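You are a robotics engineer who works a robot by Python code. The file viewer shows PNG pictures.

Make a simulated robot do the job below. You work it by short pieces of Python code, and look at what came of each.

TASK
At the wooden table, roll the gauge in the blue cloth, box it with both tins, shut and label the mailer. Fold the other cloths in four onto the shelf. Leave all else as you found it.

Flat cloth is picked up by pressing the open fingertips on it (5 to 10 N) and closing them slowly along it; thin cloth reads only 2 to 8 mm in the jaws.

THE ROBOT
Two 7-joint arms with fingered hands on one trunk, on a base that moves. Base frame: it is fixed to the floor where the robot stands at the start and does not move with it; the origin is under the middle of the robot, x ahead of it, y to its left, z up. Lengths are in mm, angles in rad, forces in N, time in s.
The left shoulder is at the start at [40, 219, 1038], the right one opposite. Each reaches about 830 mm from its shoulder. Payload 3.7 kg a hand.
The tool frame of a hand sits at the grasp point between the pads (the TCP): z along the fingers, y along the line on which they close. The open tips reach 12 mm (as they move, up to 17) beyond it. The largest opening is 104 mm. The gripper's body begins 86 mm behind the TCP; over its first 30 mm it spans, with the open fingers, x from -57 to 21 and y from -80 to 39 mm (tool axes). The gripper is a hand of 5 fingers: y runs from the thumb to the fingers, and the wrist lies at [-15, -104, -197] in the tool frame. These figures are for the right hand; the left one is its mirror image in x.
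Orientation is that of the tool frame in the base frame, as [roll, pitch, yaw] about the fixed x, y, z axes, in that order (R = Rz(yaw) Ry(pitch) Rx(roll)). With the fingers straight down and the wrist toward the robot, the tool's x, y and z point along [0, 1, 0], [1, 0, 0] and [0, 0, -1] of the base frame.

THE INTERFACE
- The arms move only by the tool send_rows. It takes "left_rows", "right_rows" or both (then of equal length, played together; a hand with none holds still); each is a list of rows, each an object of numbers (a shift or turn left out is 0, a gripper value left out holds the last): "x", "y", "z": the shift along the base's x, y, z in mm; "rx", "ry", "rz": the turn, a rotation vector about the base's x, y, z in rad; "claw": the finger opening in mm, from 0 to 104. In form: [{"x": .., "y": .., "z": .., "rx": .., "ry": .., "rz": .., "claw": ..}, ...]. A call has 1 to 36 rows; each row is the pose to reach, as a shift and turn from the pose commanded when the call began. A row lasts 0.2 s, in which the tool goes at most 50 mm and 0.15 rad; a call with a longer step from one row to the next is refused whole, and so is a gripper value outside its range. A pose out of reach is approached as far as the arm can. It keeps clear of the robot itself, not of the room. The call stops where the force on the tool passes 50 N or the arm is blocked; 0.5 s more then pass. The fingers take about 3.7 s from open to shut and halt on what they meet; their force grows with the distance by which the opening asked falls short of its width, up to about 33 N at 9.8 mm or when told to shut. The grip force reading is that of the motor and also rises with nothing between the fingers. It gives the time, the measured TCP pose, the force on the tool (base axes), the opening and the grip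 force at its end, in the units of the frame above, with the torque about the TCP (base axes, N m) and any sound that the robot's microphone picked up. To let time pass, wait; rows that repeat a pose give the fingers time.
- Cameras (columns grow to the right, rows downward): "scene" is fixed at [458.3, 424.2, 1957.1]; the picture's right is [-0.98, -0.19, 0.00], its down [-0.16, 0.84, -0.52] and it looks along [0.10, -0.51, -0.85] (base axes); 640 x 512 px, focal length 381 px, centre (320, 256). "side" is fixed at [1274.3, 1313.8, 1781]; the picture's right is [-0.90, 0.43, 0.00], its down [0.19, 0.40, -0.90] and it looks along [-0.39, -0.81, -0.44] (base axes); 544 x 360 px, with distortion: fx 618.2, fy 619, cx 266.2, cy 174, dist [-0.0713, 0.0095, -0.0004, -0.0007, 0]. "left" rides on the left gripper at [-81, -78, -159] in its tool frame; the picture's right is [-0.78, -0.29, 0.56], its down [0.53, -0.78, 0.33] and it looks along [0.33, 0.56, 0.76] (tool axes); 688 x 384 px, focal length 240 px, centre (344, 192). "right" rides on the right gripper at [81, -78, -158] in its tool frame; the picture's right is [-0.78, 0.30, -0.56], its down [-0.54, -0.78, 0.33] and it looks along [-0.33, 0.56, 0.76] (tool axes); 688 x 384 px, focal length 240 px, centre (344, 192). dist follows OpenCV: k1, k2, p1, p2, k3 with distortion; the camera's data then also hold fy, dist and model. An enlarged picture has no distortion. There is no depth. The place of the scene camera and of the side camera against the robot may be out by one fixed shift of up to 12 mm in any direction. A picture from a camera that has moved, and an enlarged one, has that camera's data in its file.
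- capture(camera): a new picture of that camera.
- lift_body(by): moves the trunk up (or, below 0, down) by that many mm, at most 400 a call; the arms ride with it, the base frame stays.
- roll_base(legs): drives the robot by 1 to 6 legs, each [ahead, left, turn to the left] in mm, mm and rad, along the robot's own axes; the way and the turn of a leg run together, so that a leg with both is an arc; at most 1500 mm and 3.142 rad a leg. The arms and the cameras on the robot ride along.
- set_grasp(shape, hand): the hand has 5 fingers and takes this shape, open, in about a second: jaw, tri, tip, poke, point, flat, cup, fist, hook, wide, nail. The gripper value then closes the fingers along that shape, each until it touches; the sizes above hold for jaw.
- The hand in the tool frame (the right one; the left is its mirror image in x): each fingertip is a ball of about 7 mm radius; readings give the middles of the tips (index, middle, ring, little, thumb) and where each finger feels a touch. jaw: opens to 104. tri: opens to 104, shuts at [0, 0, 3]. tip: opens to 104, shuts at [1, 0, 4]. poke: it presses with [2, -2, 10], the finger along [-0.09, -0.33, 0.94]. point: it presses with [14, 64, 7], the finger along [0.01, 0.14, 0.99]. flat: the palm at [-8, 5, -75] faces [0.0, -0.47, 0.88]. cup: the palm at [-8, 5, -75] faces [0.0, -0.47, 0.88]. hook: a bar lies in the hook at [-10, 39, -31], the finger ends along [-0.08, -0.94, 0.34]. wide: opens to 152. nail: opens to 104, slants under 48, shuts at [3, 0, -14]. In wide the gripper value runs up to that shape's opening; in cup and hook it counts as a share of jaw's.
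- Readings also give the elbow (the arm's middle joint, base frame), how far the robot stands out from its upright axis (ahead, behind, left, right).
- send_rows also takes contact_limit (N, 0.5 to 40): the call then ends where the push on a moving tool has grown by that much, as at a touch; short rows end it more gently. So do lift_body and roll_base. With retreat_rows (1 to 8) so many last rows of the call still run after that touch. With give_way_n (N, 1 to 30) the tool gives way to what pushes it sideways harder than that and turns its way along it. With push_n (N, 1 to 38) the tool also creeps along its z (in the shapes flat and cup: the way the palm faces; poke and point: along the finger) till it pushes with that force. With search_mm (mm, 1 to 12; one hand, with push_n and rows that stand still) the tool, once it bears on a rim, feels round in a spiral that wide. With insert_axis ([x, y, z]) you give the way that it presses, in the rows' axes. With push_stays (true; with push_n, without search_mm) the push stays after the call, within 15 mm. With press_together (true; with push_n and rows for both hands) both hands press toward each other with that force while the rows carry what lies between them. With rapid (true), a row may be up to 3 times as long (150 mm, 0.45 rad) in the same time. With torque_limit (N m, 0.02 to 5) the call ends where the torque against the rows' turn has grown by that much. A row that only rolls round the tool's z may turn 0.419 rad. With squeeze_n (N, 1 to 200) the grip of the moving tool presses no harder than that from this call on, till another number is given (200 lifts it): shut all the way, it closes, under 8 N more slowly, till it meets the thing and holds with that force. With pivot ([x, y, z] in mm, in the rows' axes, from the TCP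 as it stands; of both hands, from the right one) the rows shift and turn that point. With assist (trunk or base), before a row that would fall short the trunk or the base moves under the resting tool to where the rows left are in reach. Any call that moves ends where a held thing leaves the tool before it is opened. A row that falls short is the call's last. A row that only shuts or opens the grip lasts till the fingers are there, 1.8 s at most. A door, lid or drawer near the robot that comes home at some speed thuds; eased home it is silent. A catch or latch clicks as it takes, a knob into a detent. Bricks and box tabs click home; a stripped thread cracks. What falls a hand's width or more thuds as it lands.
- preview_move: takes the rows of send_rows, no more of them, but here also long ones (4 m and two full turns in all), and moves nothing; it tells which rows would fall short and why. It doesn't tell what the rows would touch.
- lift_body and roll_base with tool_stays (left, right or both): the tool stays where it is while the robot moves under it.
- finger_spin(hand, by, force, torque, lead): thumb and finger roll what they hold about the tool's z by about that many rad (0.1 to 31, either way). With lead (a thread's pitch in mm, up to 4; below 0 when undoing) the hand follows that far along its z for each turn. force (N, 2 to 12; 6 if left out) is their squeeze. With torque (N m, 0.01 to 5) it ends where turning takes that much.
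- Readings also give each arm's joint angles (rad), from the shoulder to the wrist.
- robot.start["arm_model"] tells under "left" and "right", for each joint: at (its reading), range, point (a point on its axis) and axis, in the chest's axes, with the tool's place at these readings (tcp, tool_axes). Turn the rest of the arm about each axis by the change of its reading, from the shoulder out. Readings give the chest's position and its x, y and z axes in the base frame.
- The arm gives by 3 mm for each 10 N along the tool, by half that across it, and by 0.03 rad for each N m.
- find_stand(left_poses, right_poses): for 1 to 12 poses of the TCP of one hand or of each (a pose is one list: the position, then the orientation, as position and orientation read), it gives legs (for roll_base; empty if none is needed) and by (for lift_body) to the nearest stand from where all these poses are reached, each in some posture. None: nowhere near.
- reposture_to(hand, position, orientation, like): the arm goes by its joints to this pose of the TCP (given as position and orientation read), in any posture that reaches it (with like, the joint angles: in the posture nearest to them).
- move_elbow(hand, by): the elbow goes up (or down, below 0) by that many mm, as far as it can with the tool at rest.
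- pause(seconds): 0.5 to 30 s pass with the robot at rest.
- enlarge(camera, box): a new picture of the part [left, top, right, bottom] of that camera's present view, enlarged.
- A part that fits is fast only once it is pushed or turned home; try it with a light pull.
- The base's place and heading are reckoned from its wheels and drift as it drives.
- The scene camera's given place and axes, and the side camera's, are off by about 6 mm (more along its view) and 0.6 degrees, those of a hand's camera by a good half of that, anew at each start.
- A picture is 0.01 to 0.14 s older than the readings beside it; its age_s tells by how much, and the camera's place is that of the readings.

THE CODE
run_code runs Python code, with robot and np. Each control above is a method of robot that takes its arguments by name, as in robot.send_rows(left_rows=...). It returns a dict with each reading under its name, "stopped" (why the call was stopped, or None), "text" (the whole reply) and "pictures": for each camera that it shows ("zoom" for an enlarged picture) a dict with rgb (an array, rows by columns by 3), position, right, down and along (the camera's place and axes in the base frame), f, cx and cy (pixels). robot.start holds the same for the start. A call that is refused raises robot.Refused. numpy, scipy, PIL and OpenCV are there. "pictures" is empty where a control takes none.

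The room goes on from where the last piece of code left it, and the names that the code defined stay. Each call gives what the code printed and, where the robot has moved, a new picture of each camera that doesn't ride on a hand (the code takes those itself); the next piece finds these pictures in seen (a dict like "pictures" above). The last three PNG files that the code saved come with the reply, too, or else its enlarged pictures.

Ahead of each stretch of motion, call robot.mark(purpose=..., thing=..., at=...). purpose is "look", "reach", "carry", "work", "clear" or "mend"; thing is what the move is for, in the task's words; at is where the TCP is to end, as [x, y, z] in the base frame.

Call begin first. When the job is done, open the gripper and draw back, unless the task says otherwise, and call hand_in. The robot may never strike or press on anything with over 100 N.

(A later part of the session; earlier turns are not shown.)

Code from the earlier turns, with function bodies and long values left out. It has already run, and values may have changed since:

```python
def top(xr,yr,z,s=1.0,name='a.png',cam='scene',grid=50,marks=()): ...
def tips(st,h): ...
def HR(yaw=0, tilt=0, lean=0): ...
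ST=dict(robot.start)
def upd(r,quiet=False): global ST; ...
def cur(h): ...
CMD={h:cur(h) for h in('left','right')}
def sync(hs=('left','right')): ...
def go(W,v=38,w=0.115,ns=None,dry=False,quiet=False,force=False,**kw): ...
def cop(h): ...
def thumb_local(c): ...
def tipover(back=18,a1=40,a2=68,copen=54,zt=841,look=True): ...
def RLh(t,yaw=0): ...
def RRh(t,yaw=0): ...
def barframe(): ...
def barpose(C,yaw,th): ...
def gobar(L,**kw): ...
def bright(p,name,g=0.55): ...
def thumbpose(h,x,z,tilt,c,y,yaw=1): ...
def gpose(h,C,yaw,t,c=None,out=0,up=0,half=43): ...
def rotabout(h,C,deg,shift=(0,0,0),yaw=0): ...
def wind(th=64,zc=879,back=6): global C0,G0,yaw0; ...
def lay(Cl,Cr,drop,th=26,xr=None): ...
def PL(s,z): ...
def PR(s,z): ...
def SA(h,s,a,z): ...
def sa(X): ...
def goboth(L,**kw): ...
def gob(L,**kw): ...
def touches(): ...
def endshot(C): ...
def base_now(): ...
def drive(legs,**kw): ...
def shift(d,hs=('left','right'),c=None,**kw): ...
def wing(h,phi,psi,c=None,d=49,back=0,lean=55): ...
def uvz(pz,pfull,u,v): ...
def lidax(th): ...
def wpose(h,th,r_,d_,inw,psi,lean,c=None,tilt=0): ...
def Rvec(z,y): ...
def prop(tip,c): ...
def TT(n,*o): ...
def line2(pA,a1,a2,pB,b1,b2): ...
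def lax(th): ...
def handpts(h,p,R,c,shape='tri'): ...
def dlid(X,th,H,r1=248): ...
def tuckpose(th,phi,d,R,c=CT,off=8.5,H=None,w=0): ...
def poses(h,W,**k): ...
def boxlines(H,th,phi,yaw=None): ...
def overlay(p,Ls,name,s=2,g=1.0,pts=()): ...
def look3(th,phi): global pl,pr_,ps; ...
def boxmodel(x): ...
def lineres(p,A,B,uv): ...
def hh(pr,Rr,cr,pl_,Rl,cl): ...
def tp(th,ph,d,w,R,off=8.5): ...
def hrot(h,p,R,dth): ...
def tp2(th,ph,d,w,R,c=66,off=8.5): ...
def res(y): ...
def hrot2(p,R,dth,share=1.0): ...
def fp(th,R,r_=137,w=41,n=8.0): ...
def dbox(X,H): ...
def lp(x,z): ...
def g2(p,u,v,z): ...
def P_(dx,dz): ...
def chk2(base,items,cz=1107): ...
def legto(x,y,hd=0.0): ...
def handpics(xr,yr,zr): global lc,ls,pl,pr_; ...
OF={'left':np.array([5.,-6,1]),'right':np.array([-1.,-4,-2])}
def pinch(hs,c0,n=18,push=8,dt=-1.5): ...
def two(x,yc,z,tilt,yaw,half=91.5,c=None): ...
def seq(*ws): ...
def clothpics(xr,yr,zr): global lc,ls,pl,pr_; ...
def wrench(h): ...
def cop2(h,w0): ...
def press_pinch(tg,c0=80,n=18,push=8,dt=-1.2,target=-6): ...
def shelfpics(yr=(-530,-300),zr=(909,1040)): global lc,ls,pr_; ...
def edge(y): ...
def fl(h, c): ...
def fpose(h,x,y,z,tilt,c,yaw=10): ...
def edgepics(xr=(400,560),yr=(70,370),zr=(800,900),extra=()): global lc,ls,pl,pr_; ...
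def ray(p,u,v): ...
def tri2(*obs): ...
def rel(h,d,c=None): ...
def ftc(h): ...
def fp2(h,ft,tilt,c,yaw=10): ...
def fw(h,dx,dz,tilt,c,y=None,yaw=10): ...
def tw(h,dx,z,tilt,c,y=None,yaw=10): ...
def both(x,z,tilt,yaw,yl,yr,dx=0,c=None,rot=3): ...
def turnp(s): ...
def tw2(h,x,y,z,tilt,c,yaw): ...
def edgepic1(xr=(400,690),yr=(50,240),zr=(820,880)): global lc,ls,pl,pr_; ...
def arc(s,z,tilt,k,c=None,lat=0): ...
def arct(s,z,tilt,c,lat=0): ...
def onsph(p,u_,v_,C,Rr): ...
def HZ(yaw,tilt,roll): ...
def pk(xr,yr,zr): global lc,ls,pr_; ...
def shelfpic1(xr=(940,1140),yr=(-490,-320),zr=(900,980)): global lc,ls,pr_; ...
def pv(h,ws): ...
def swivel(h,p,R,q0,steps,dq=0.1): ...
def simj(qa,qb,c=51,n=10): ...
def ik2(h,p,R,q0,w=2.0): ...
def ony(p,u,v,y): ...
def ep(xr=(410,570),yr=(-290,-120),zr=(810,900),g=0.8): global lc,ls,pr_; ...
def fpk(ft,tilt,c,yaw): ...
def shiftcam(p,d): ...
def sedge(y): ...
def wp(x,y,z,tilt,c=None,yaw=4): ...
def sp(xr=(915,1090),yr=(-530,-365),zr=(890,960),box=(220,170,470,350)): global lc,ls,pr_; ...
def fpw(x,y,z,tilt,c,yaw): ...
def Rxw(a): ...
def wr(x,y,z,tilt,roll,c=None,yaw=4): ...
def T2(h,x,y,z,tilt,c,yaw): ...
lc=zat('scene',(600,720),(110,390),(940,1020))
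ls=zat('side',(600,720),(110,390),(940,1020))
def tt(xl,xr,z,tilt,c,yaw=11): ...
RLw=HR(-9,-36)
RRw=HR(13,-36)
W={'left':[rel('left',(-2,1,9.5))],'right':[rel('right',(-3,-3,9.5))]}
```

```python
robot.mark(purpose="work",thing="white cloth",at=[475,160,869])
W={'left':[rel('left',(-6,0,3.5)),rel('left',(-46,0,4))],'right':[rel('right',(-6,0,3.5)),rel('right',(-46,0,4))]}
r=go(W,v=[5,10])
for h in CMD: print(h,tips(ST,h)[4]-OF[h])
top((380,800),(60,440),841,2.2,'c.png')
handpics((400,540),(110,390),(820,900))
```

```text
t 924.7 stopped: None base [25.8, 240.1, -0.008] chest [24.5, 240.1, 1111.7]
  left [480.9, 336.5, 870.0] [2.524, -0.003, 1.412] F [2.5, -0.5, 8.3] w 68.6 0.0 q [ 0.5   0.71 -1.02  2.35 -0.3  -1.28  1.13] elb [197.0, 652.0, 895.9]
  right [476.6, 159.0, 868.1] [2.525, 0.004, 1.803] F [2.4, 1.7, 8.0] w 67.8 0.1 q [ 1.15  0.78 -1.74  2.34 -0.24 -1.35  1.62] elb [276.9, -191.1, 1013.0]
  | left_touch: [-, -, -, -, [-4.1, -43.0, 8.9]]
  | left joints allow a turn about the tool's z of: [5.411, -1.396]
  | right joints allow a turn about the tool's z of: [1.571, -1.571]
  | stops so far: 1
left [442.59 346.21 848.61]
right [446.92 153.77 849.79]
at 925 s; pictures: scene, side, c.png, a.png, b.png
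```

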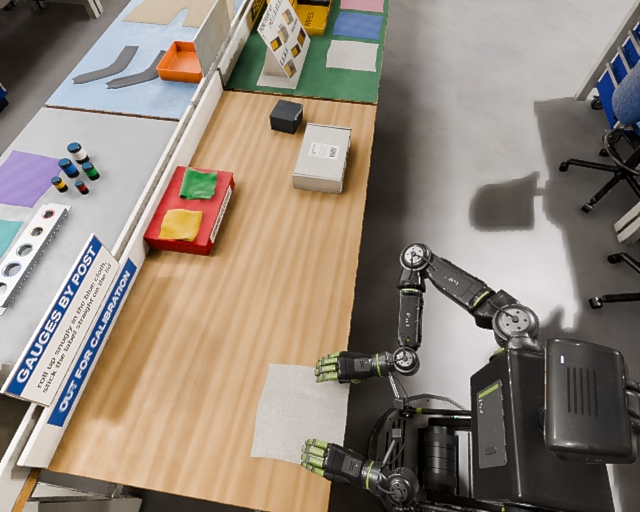

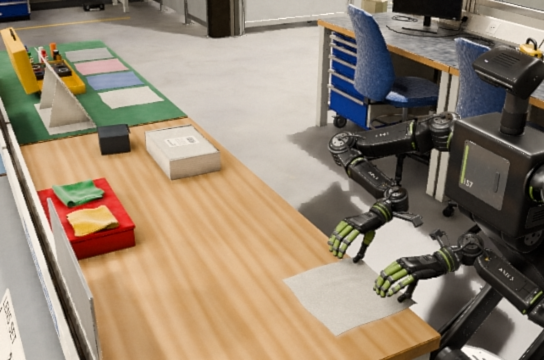

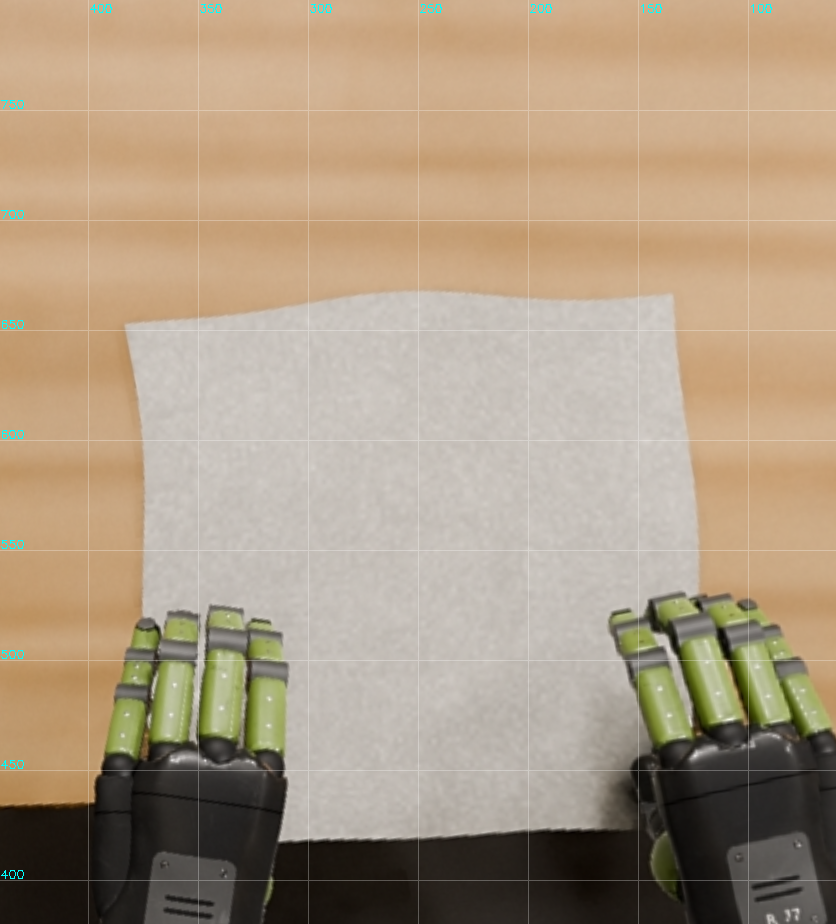

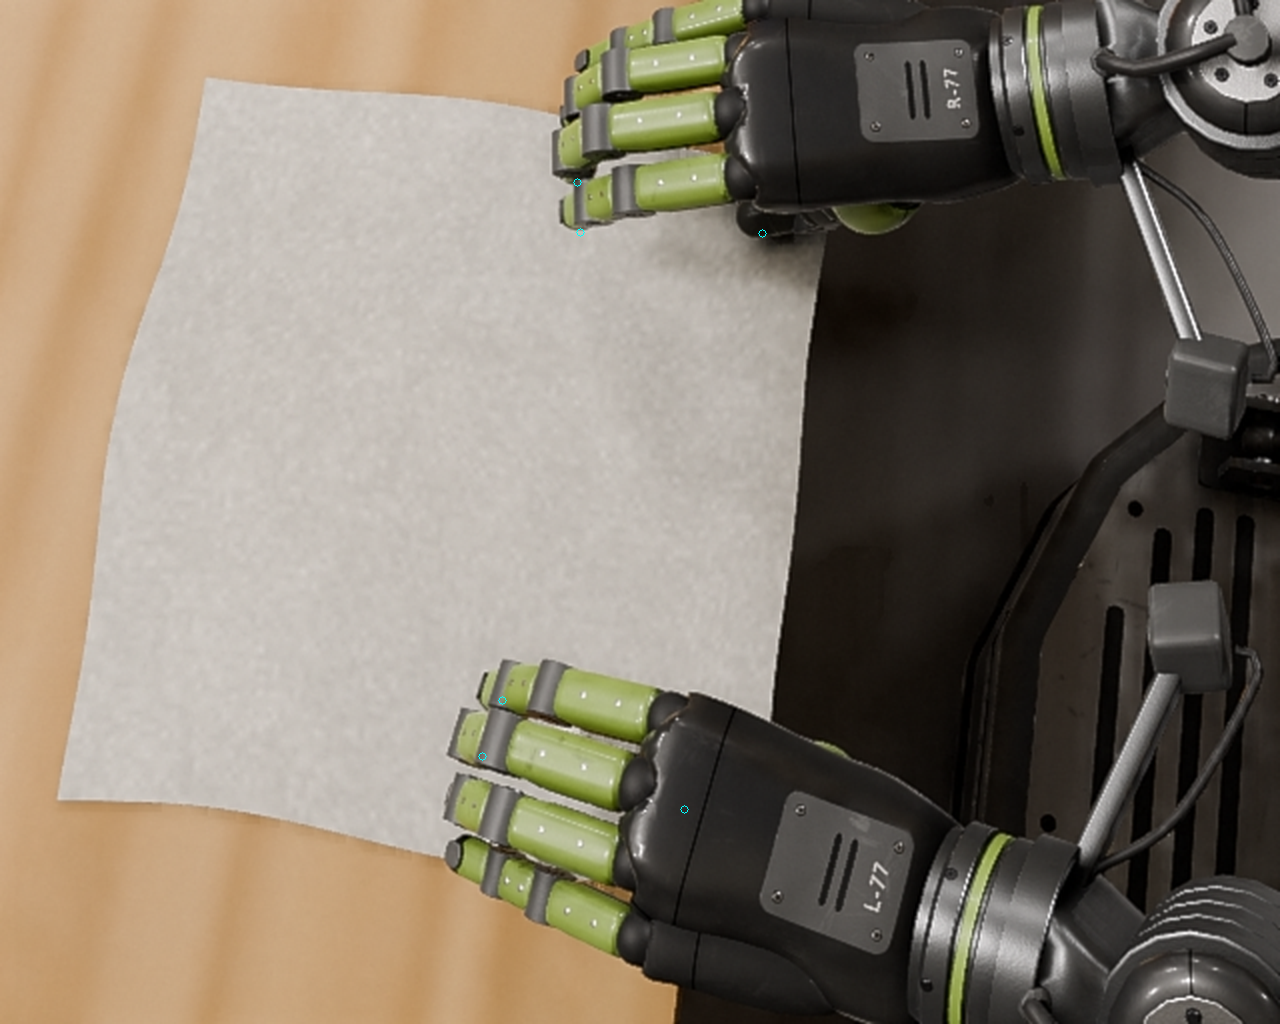

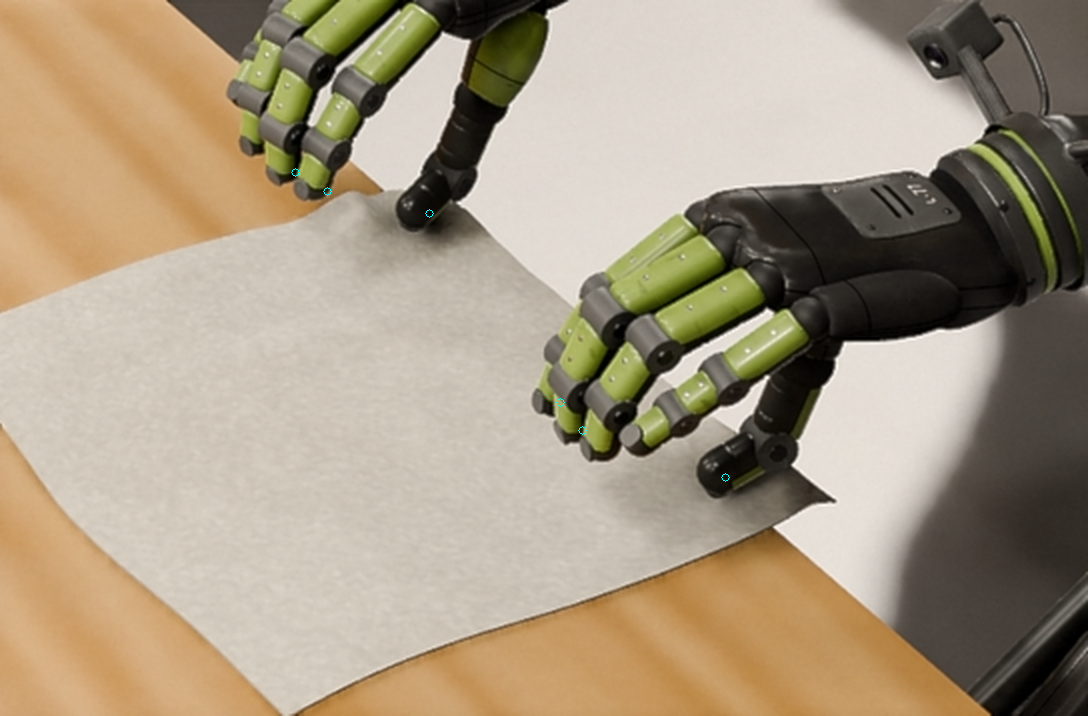

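```python
X,e=tri2((lc,757,220),(ls,418,211));print('R thumb',X,e,tips(ST,'right')[4]-X)
for h in CMD:
    p,R=cur(h);CMD[h]=(p-[0,0,2.5],CMD[h][1])
YY={'left':344,'right':156}
OF['right']=np.array([-4.0,0.5,-3.0])
def tb(dx,z,tilt,c,yaw=10): return {h:tw(h,dx,z,tilt,c,None,yaw) for h in('left','right')}
W=seq(tb(4,864,-37,64),tb(-24,868,-42,64),tb(-48,846,-48,66),tb(-44,816,-53,66),tb(-26,806,-54,66))
go(W,v=[10,22,22,22,14],dry=True)
robot.mark(purpose="reach",thing="white cloth",at=[float(v) for v in W['right'][-1][0]])
r=go(W,v=[10,22,22,22,14]);sync()
edgepics()
```

```text
R thumb [449.24 149.28 848.6 ] [0.2, 0.2] [-5.82  1.99 -2.82]
rows 11 every row is in reach
t 928.1 stopped: None base [25.8, 240.1, -0.008] chest [24.7, 240.2, 1111.6]
  left [437.5, 336.8, 833.8] [2.217, -0.005, 1.433] F [0.3, -0.3, -0.7] w 66.6 0.0 q [ 0.22  0.75 -1.18  2.26 -1.08 -1.15  1.52] elb [129.2, 659.9, 873.9]
  right [435.5, 161.6, 834.7] [2.213, 0.013, 1.781] F [-0.3, 0.6, 0.1] w 66.1 0.0 q [ 0.92  0.73 -1.96  2.25 -0.93 -1.52  1.8 ] elb [255.9, -178.1, 956.0]
  | left joints allow a turn about the tool's z of: [5.061, -1.92]
  | right joints allow a turn about the tool's z of: [2.094, -3.84]
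  | stops so far: 1
at 928 s; pictures: scene, side, a.png, b.png, c.png
```

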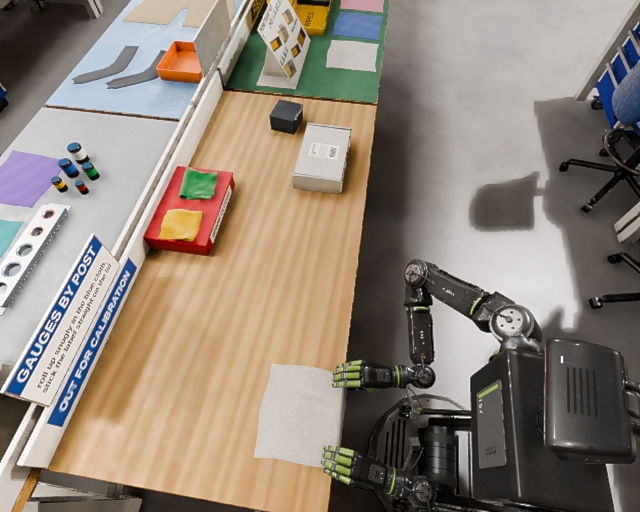

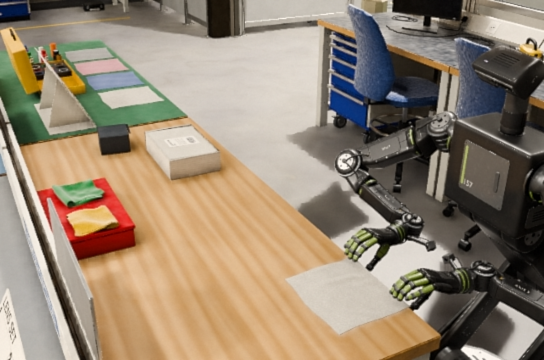

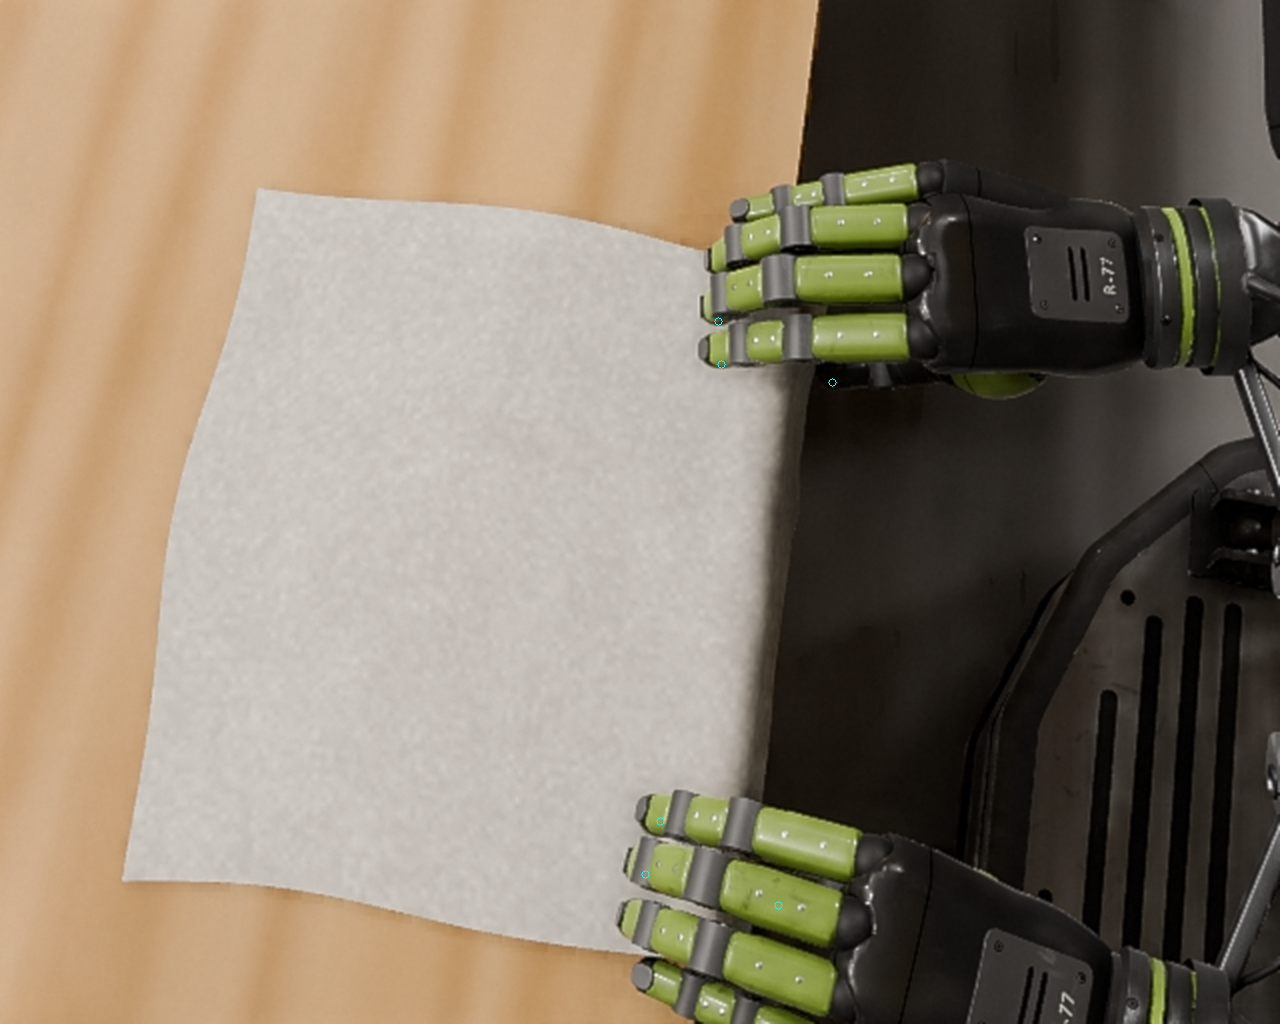

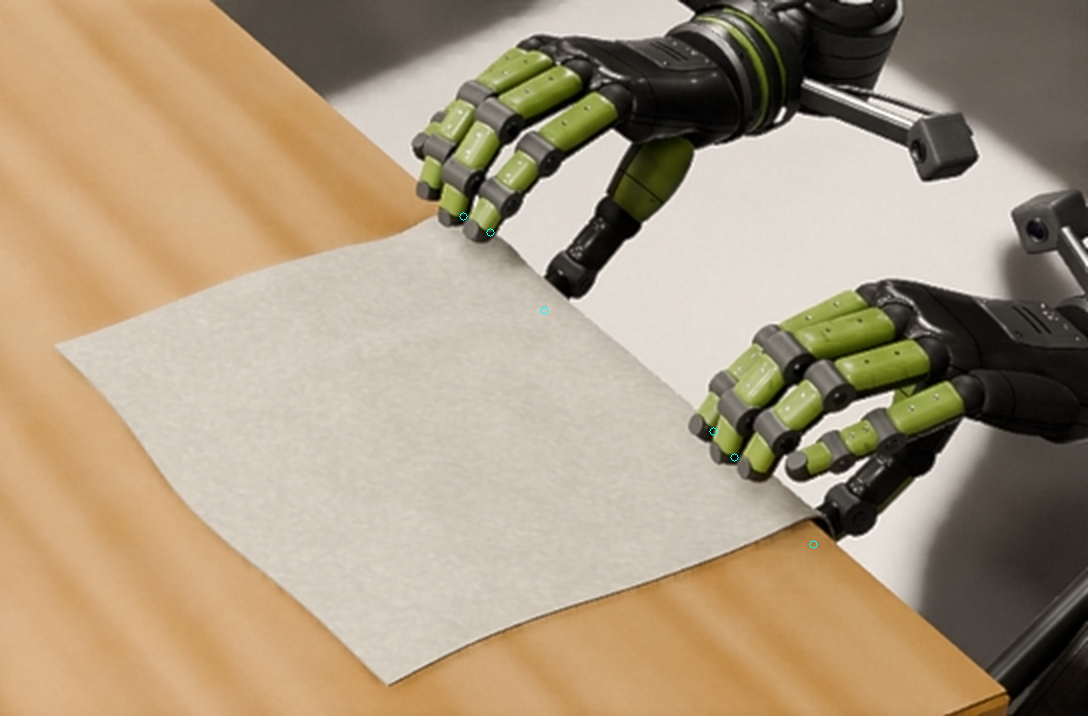

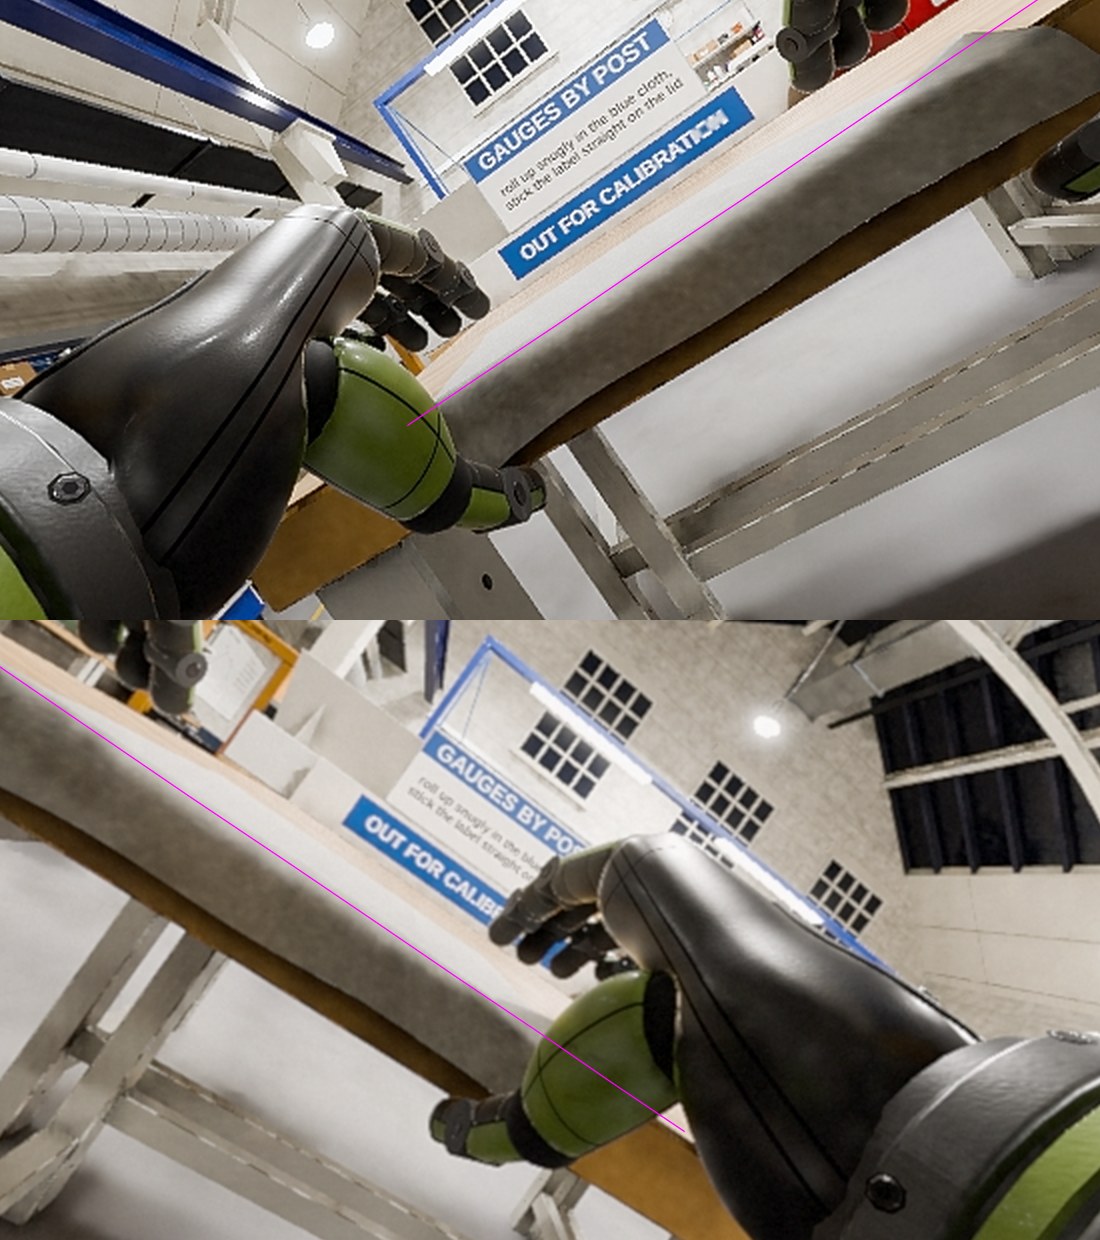

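```python
P={h:tips(ST,h) for h in CMD}
X,e=tri2((lc,714,351),(ls,479,229));print('R index',X,e,P['right'][0]-X)
X,e=tri2((lc,745,211),(ls,425,148));print('R little',X,e,P['right'][3]-X)
X,e=tri2((lc,653,812),(ls,705,425));print('L index',X,e,P['left'][0]-X)
X,e=tri2((lc,648,977),(ls,801,464));print('L little',X,e,P['left'][3]-X)
print(P['left'][4],P['right'][4],edge(344),edge(156))
zl=upd(robot.enlarge(camera='left',box=[280,180,480,330]),True)['pictures']['zoom'] if False else robot.enlarge(camera='left',box=[280,180,500,330])['pictures']['zoom']
zr=robot.enlarge(camera='right',box=[200,180,420,330])['pictures']['zoom']
def grid(h):
    L=[]
    for dx,z in((0,840),(0,803),(-12,820)):
        L.append((np.array([edge(60)+dx,60,z])+OF[h],np.array([edge(420)+dx,420,z])+OF[h]))
    return L
overlay(zl,grid('left'),'a.png',g=0.55,pts=[P['left'][4]]);overlay(zr,grid('right'),'b.png',g=0.55,pts=[P['right'][4]])
```

```text
R index [467.44 168.75 867.74] [0.2, 0.2] [-7.3   4.74 -2.93]
R little [464.3  117.38 879.51] [0.5, 0.5] [-3.95  5.7  -2.97]
L index [461.86 328.43 867.39] [0.1, 0.1] [ 2.11 -2.11 -4.75]
L little [454.35 379.35 880.37] [0.3, 0.3] [ 5.23 -2.51 -5.22]
[416.14 339.94 799.36] [415.28 156.72 800.06] 437.216 443.984
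at 928 s; pictures: a.png, b.png
```

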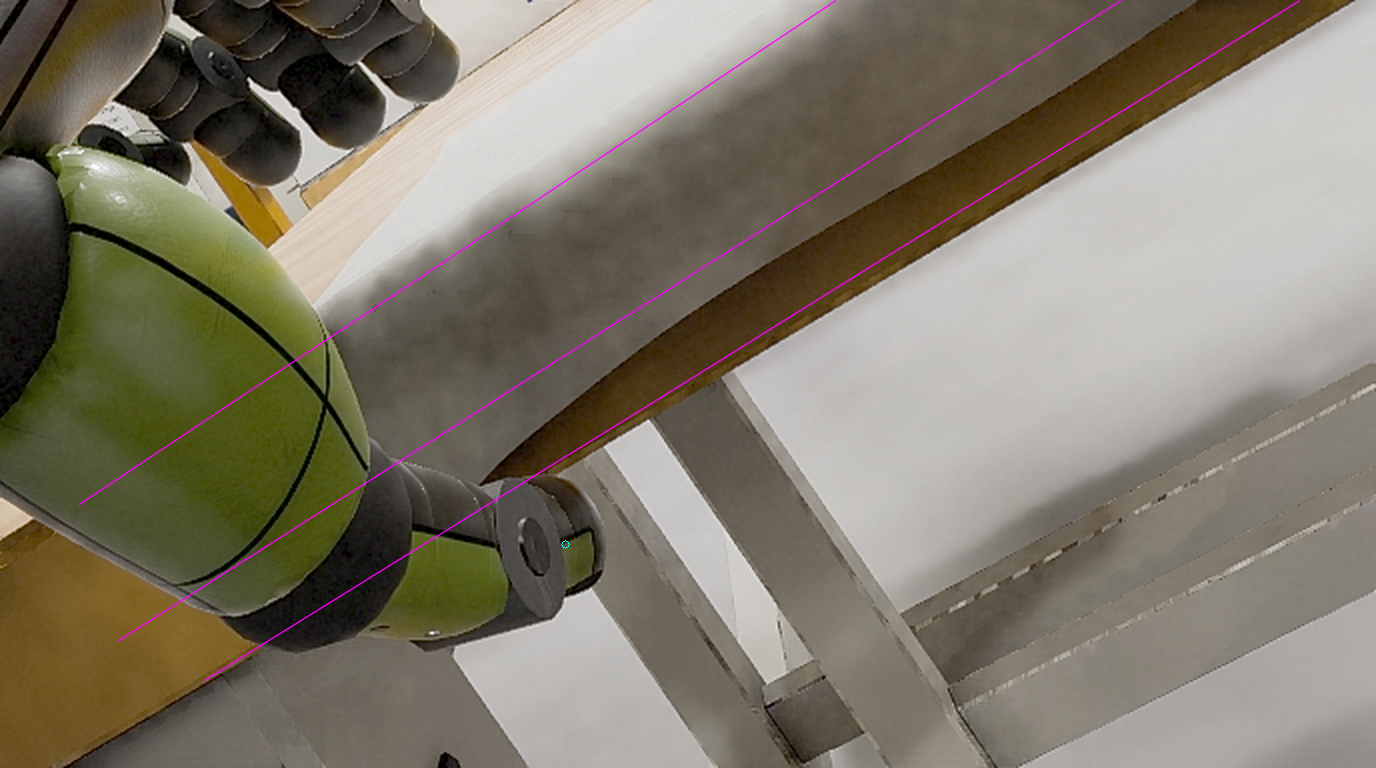

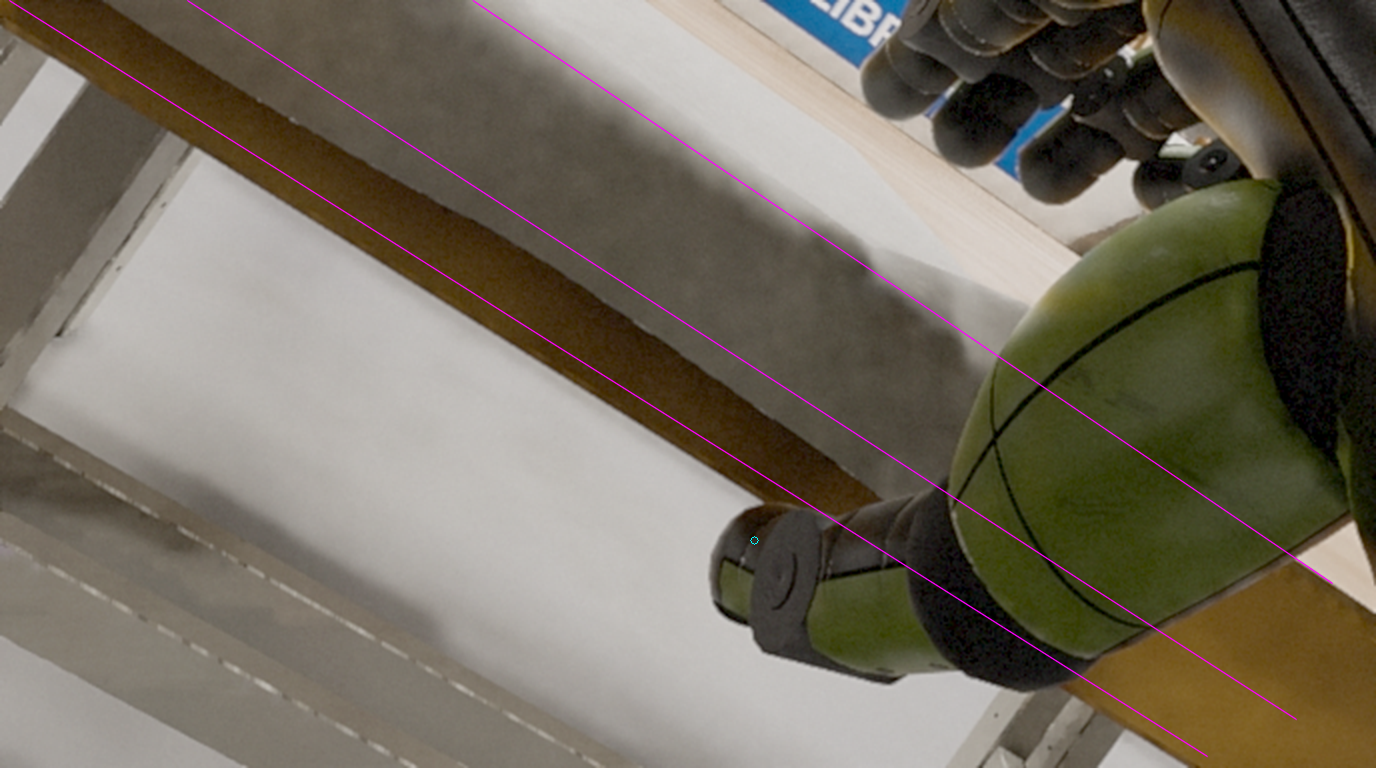

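```python
OF['right']=np.array([-6.0,4.5,-3.0]);OF['left']=np.array([3.5,-2.3,-4.5]);ZC={'left':848.5,'right':848.5}
def fb(dx,dz,tilt,c,yaw=10): return {h:fw(h,dx,dz,tilt,c,None,yaw) for h in('left','right')}
YY={'left':341,'right':158}
W=seq(fb(10,8,-54,58),fb(7,1,-54,52))
robot.mark(purpose="reach",thing="white cloth",at=[float(v) for v in W['right'][-1][0]])
r=go(W,v=[9,3.5])
for h in CMD: print(h,(tips(ST,h)[[0,1,4]]-OF[h]).round(1))
edgepics()
```

```text
t 929.4 stopped: None base [25.8, 240.1, -0.008] chest [24.5, 240.2, 1111.9]
  left [425.4, 339.3, 819.7] [2.199, 0.003, 1.434] F [0.6, -0.2, -0.5] w 51.2 0.0 q [ 0.17  0.76 -1.2   2.22 -1.18 -1.14  1.6 ] elb [117.0, 663.0, 873.9]
  right [422.4, 160.0, 821.6] [2.197, -0.002, 1.781] F [-0.2, 0.5, 0.0] w 51.2 0.1 q [ 0.89  0.72 -1.99  2.22 -1.   -1.55  1.84] elb [250.1, -176.0, 947.9]
  | left joints allow a turn about the tool's z of: [5.061, -1.92]
  | right joints allow a turn about the tool's z of: [2.269, -3.84]
  | stops so far: 1
left [[444.2 332.1 848.6]
 [445.  349.9 848.4]
 [404.3 344.1 796.1]]
right [[448.6 165.3 849. ]
 [453.4 149.2 849.2]
 [411.7 151.9 796.4]]
at 929 s; pictures: scene, side, a.png, b.png, c.png
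```

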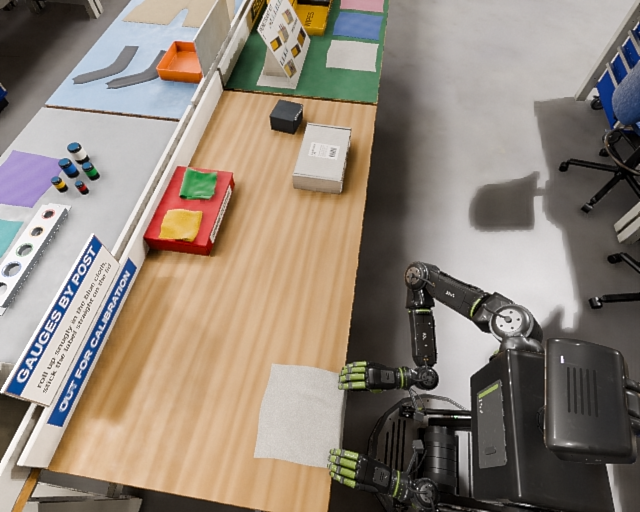

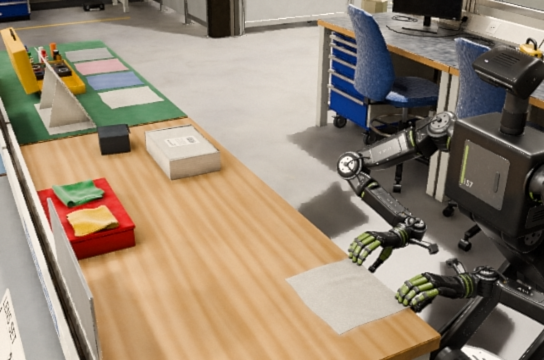

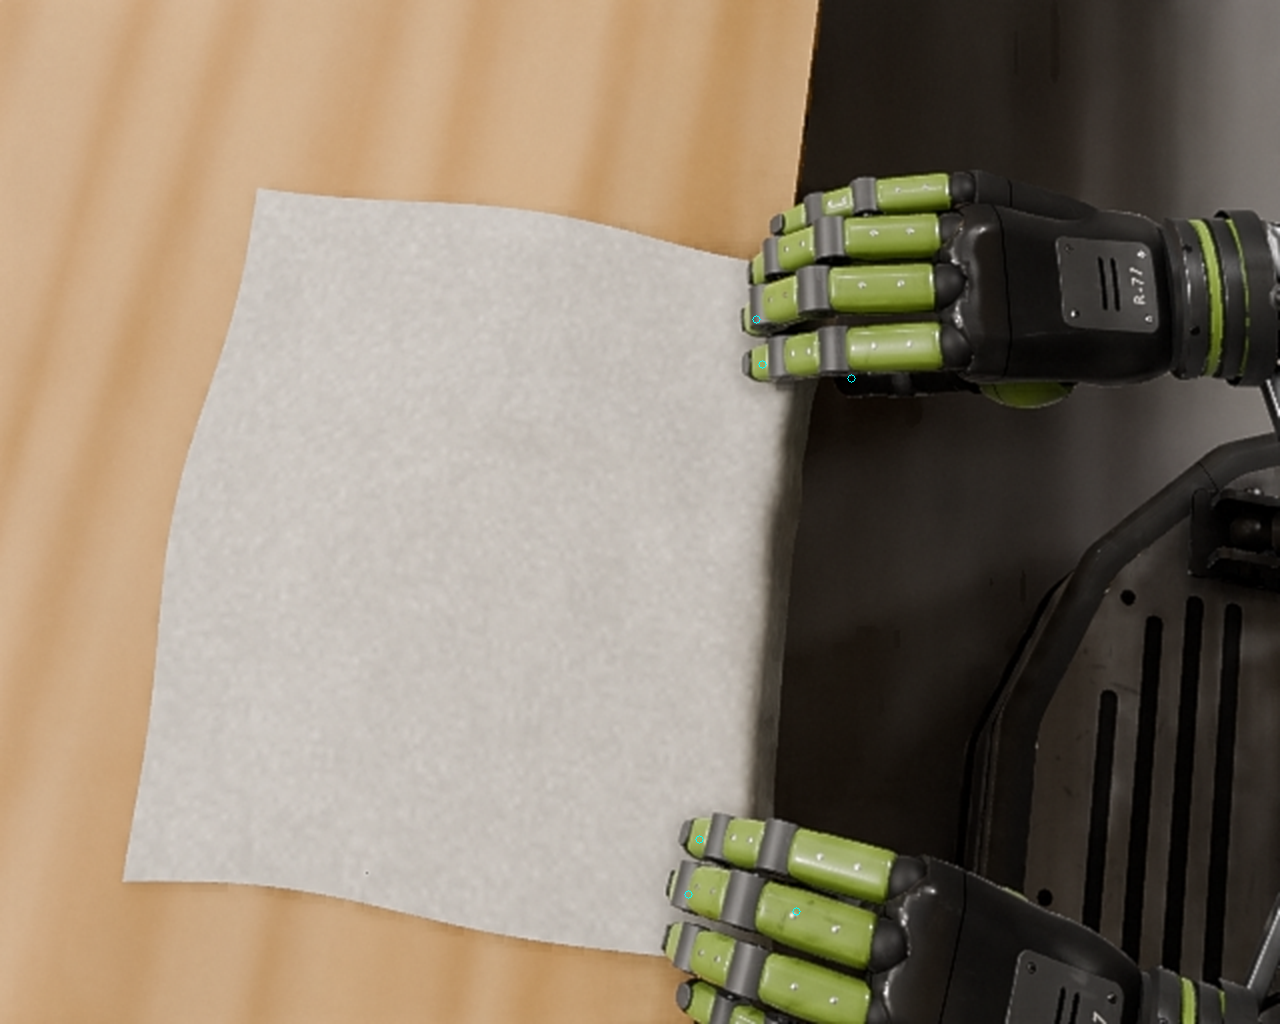

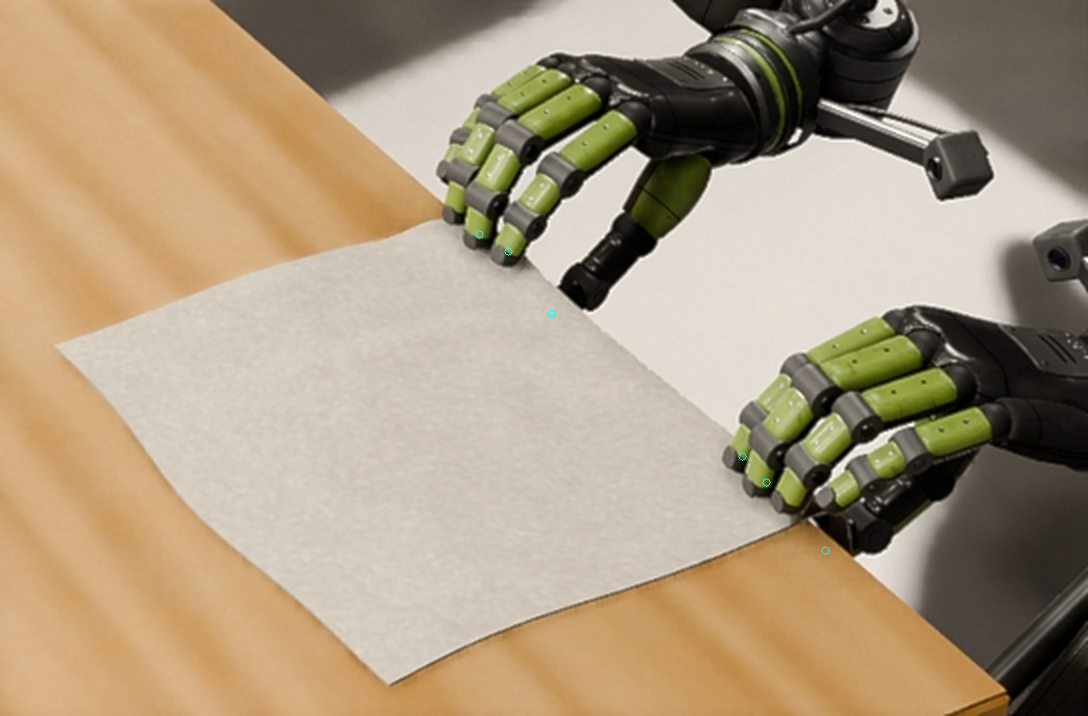

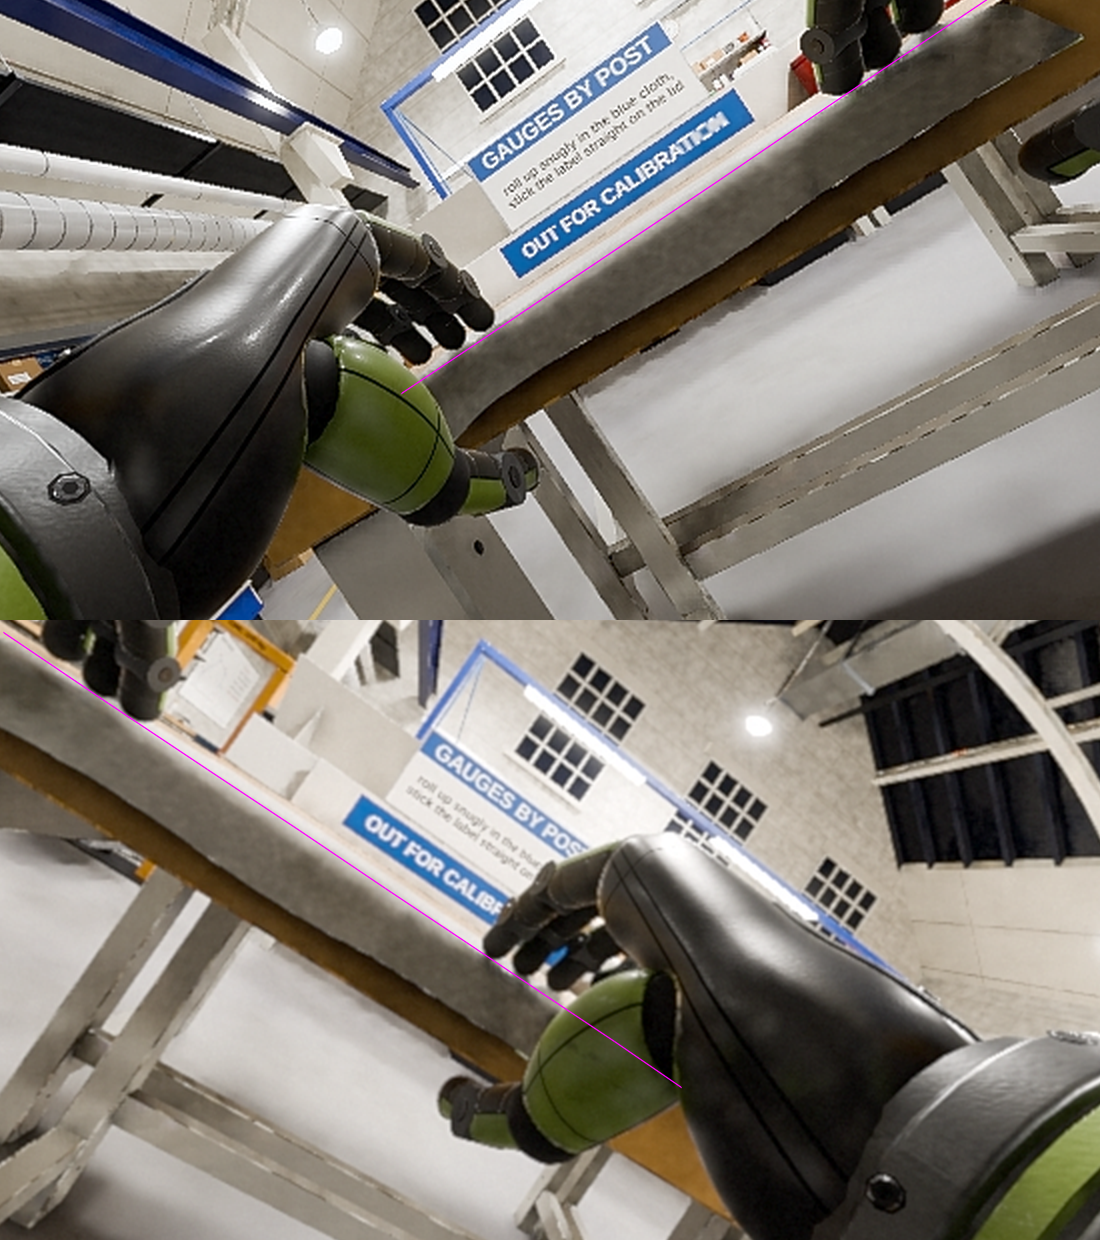

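```python
r=go(seq(fb(7,-2.2,-54,52)),v=2)
for h in CMD: print(h,(tips(ST,h)[[0,1,4]]-OF[h]).round(1))
edgepics()
```

```text
t 930.4 stopped: None base [25.8, 240.1, -0.008] chest [24.1, 240.2, 1111.9]
  left [425.1, 339.6, 818.0] [2.192, 0.005, 1.433] F [-0.1, -0.2, 2.3] w 52.4 0.1 q [ 0.17  0.75 -1.2   2.22 -1.19 -1.14  1.61] elb [116.2, 662.1, 873.0]
  right [421.8, 159.8, 819.4] [2.196, -0.003, 1.781] F [0.2, 0.9, 2.4] w 53.2 0.1 q [ 0.88  0.72 -1.99  2.21 -1.01 -1.55  1.85] elb [249.0, -175.0, 946.0]
  | left joints allow a turn about the tool's z of: [5.061, -1.92]
  | right joints allow a turn about the tool's z of: [2.269, -3.84]
  | stops so far: 1
left [[443.7 333.  847.4]
 [445.7 349.3 847.7]
 [404.2 344.4 794.3]]
right [[448.9 165.6 848.4]
 [452.8 149.  847. ]
 [409.8 151.8 792.9]]
at 930 s; pictures: scene, side, a.png, b.png, c.png
```

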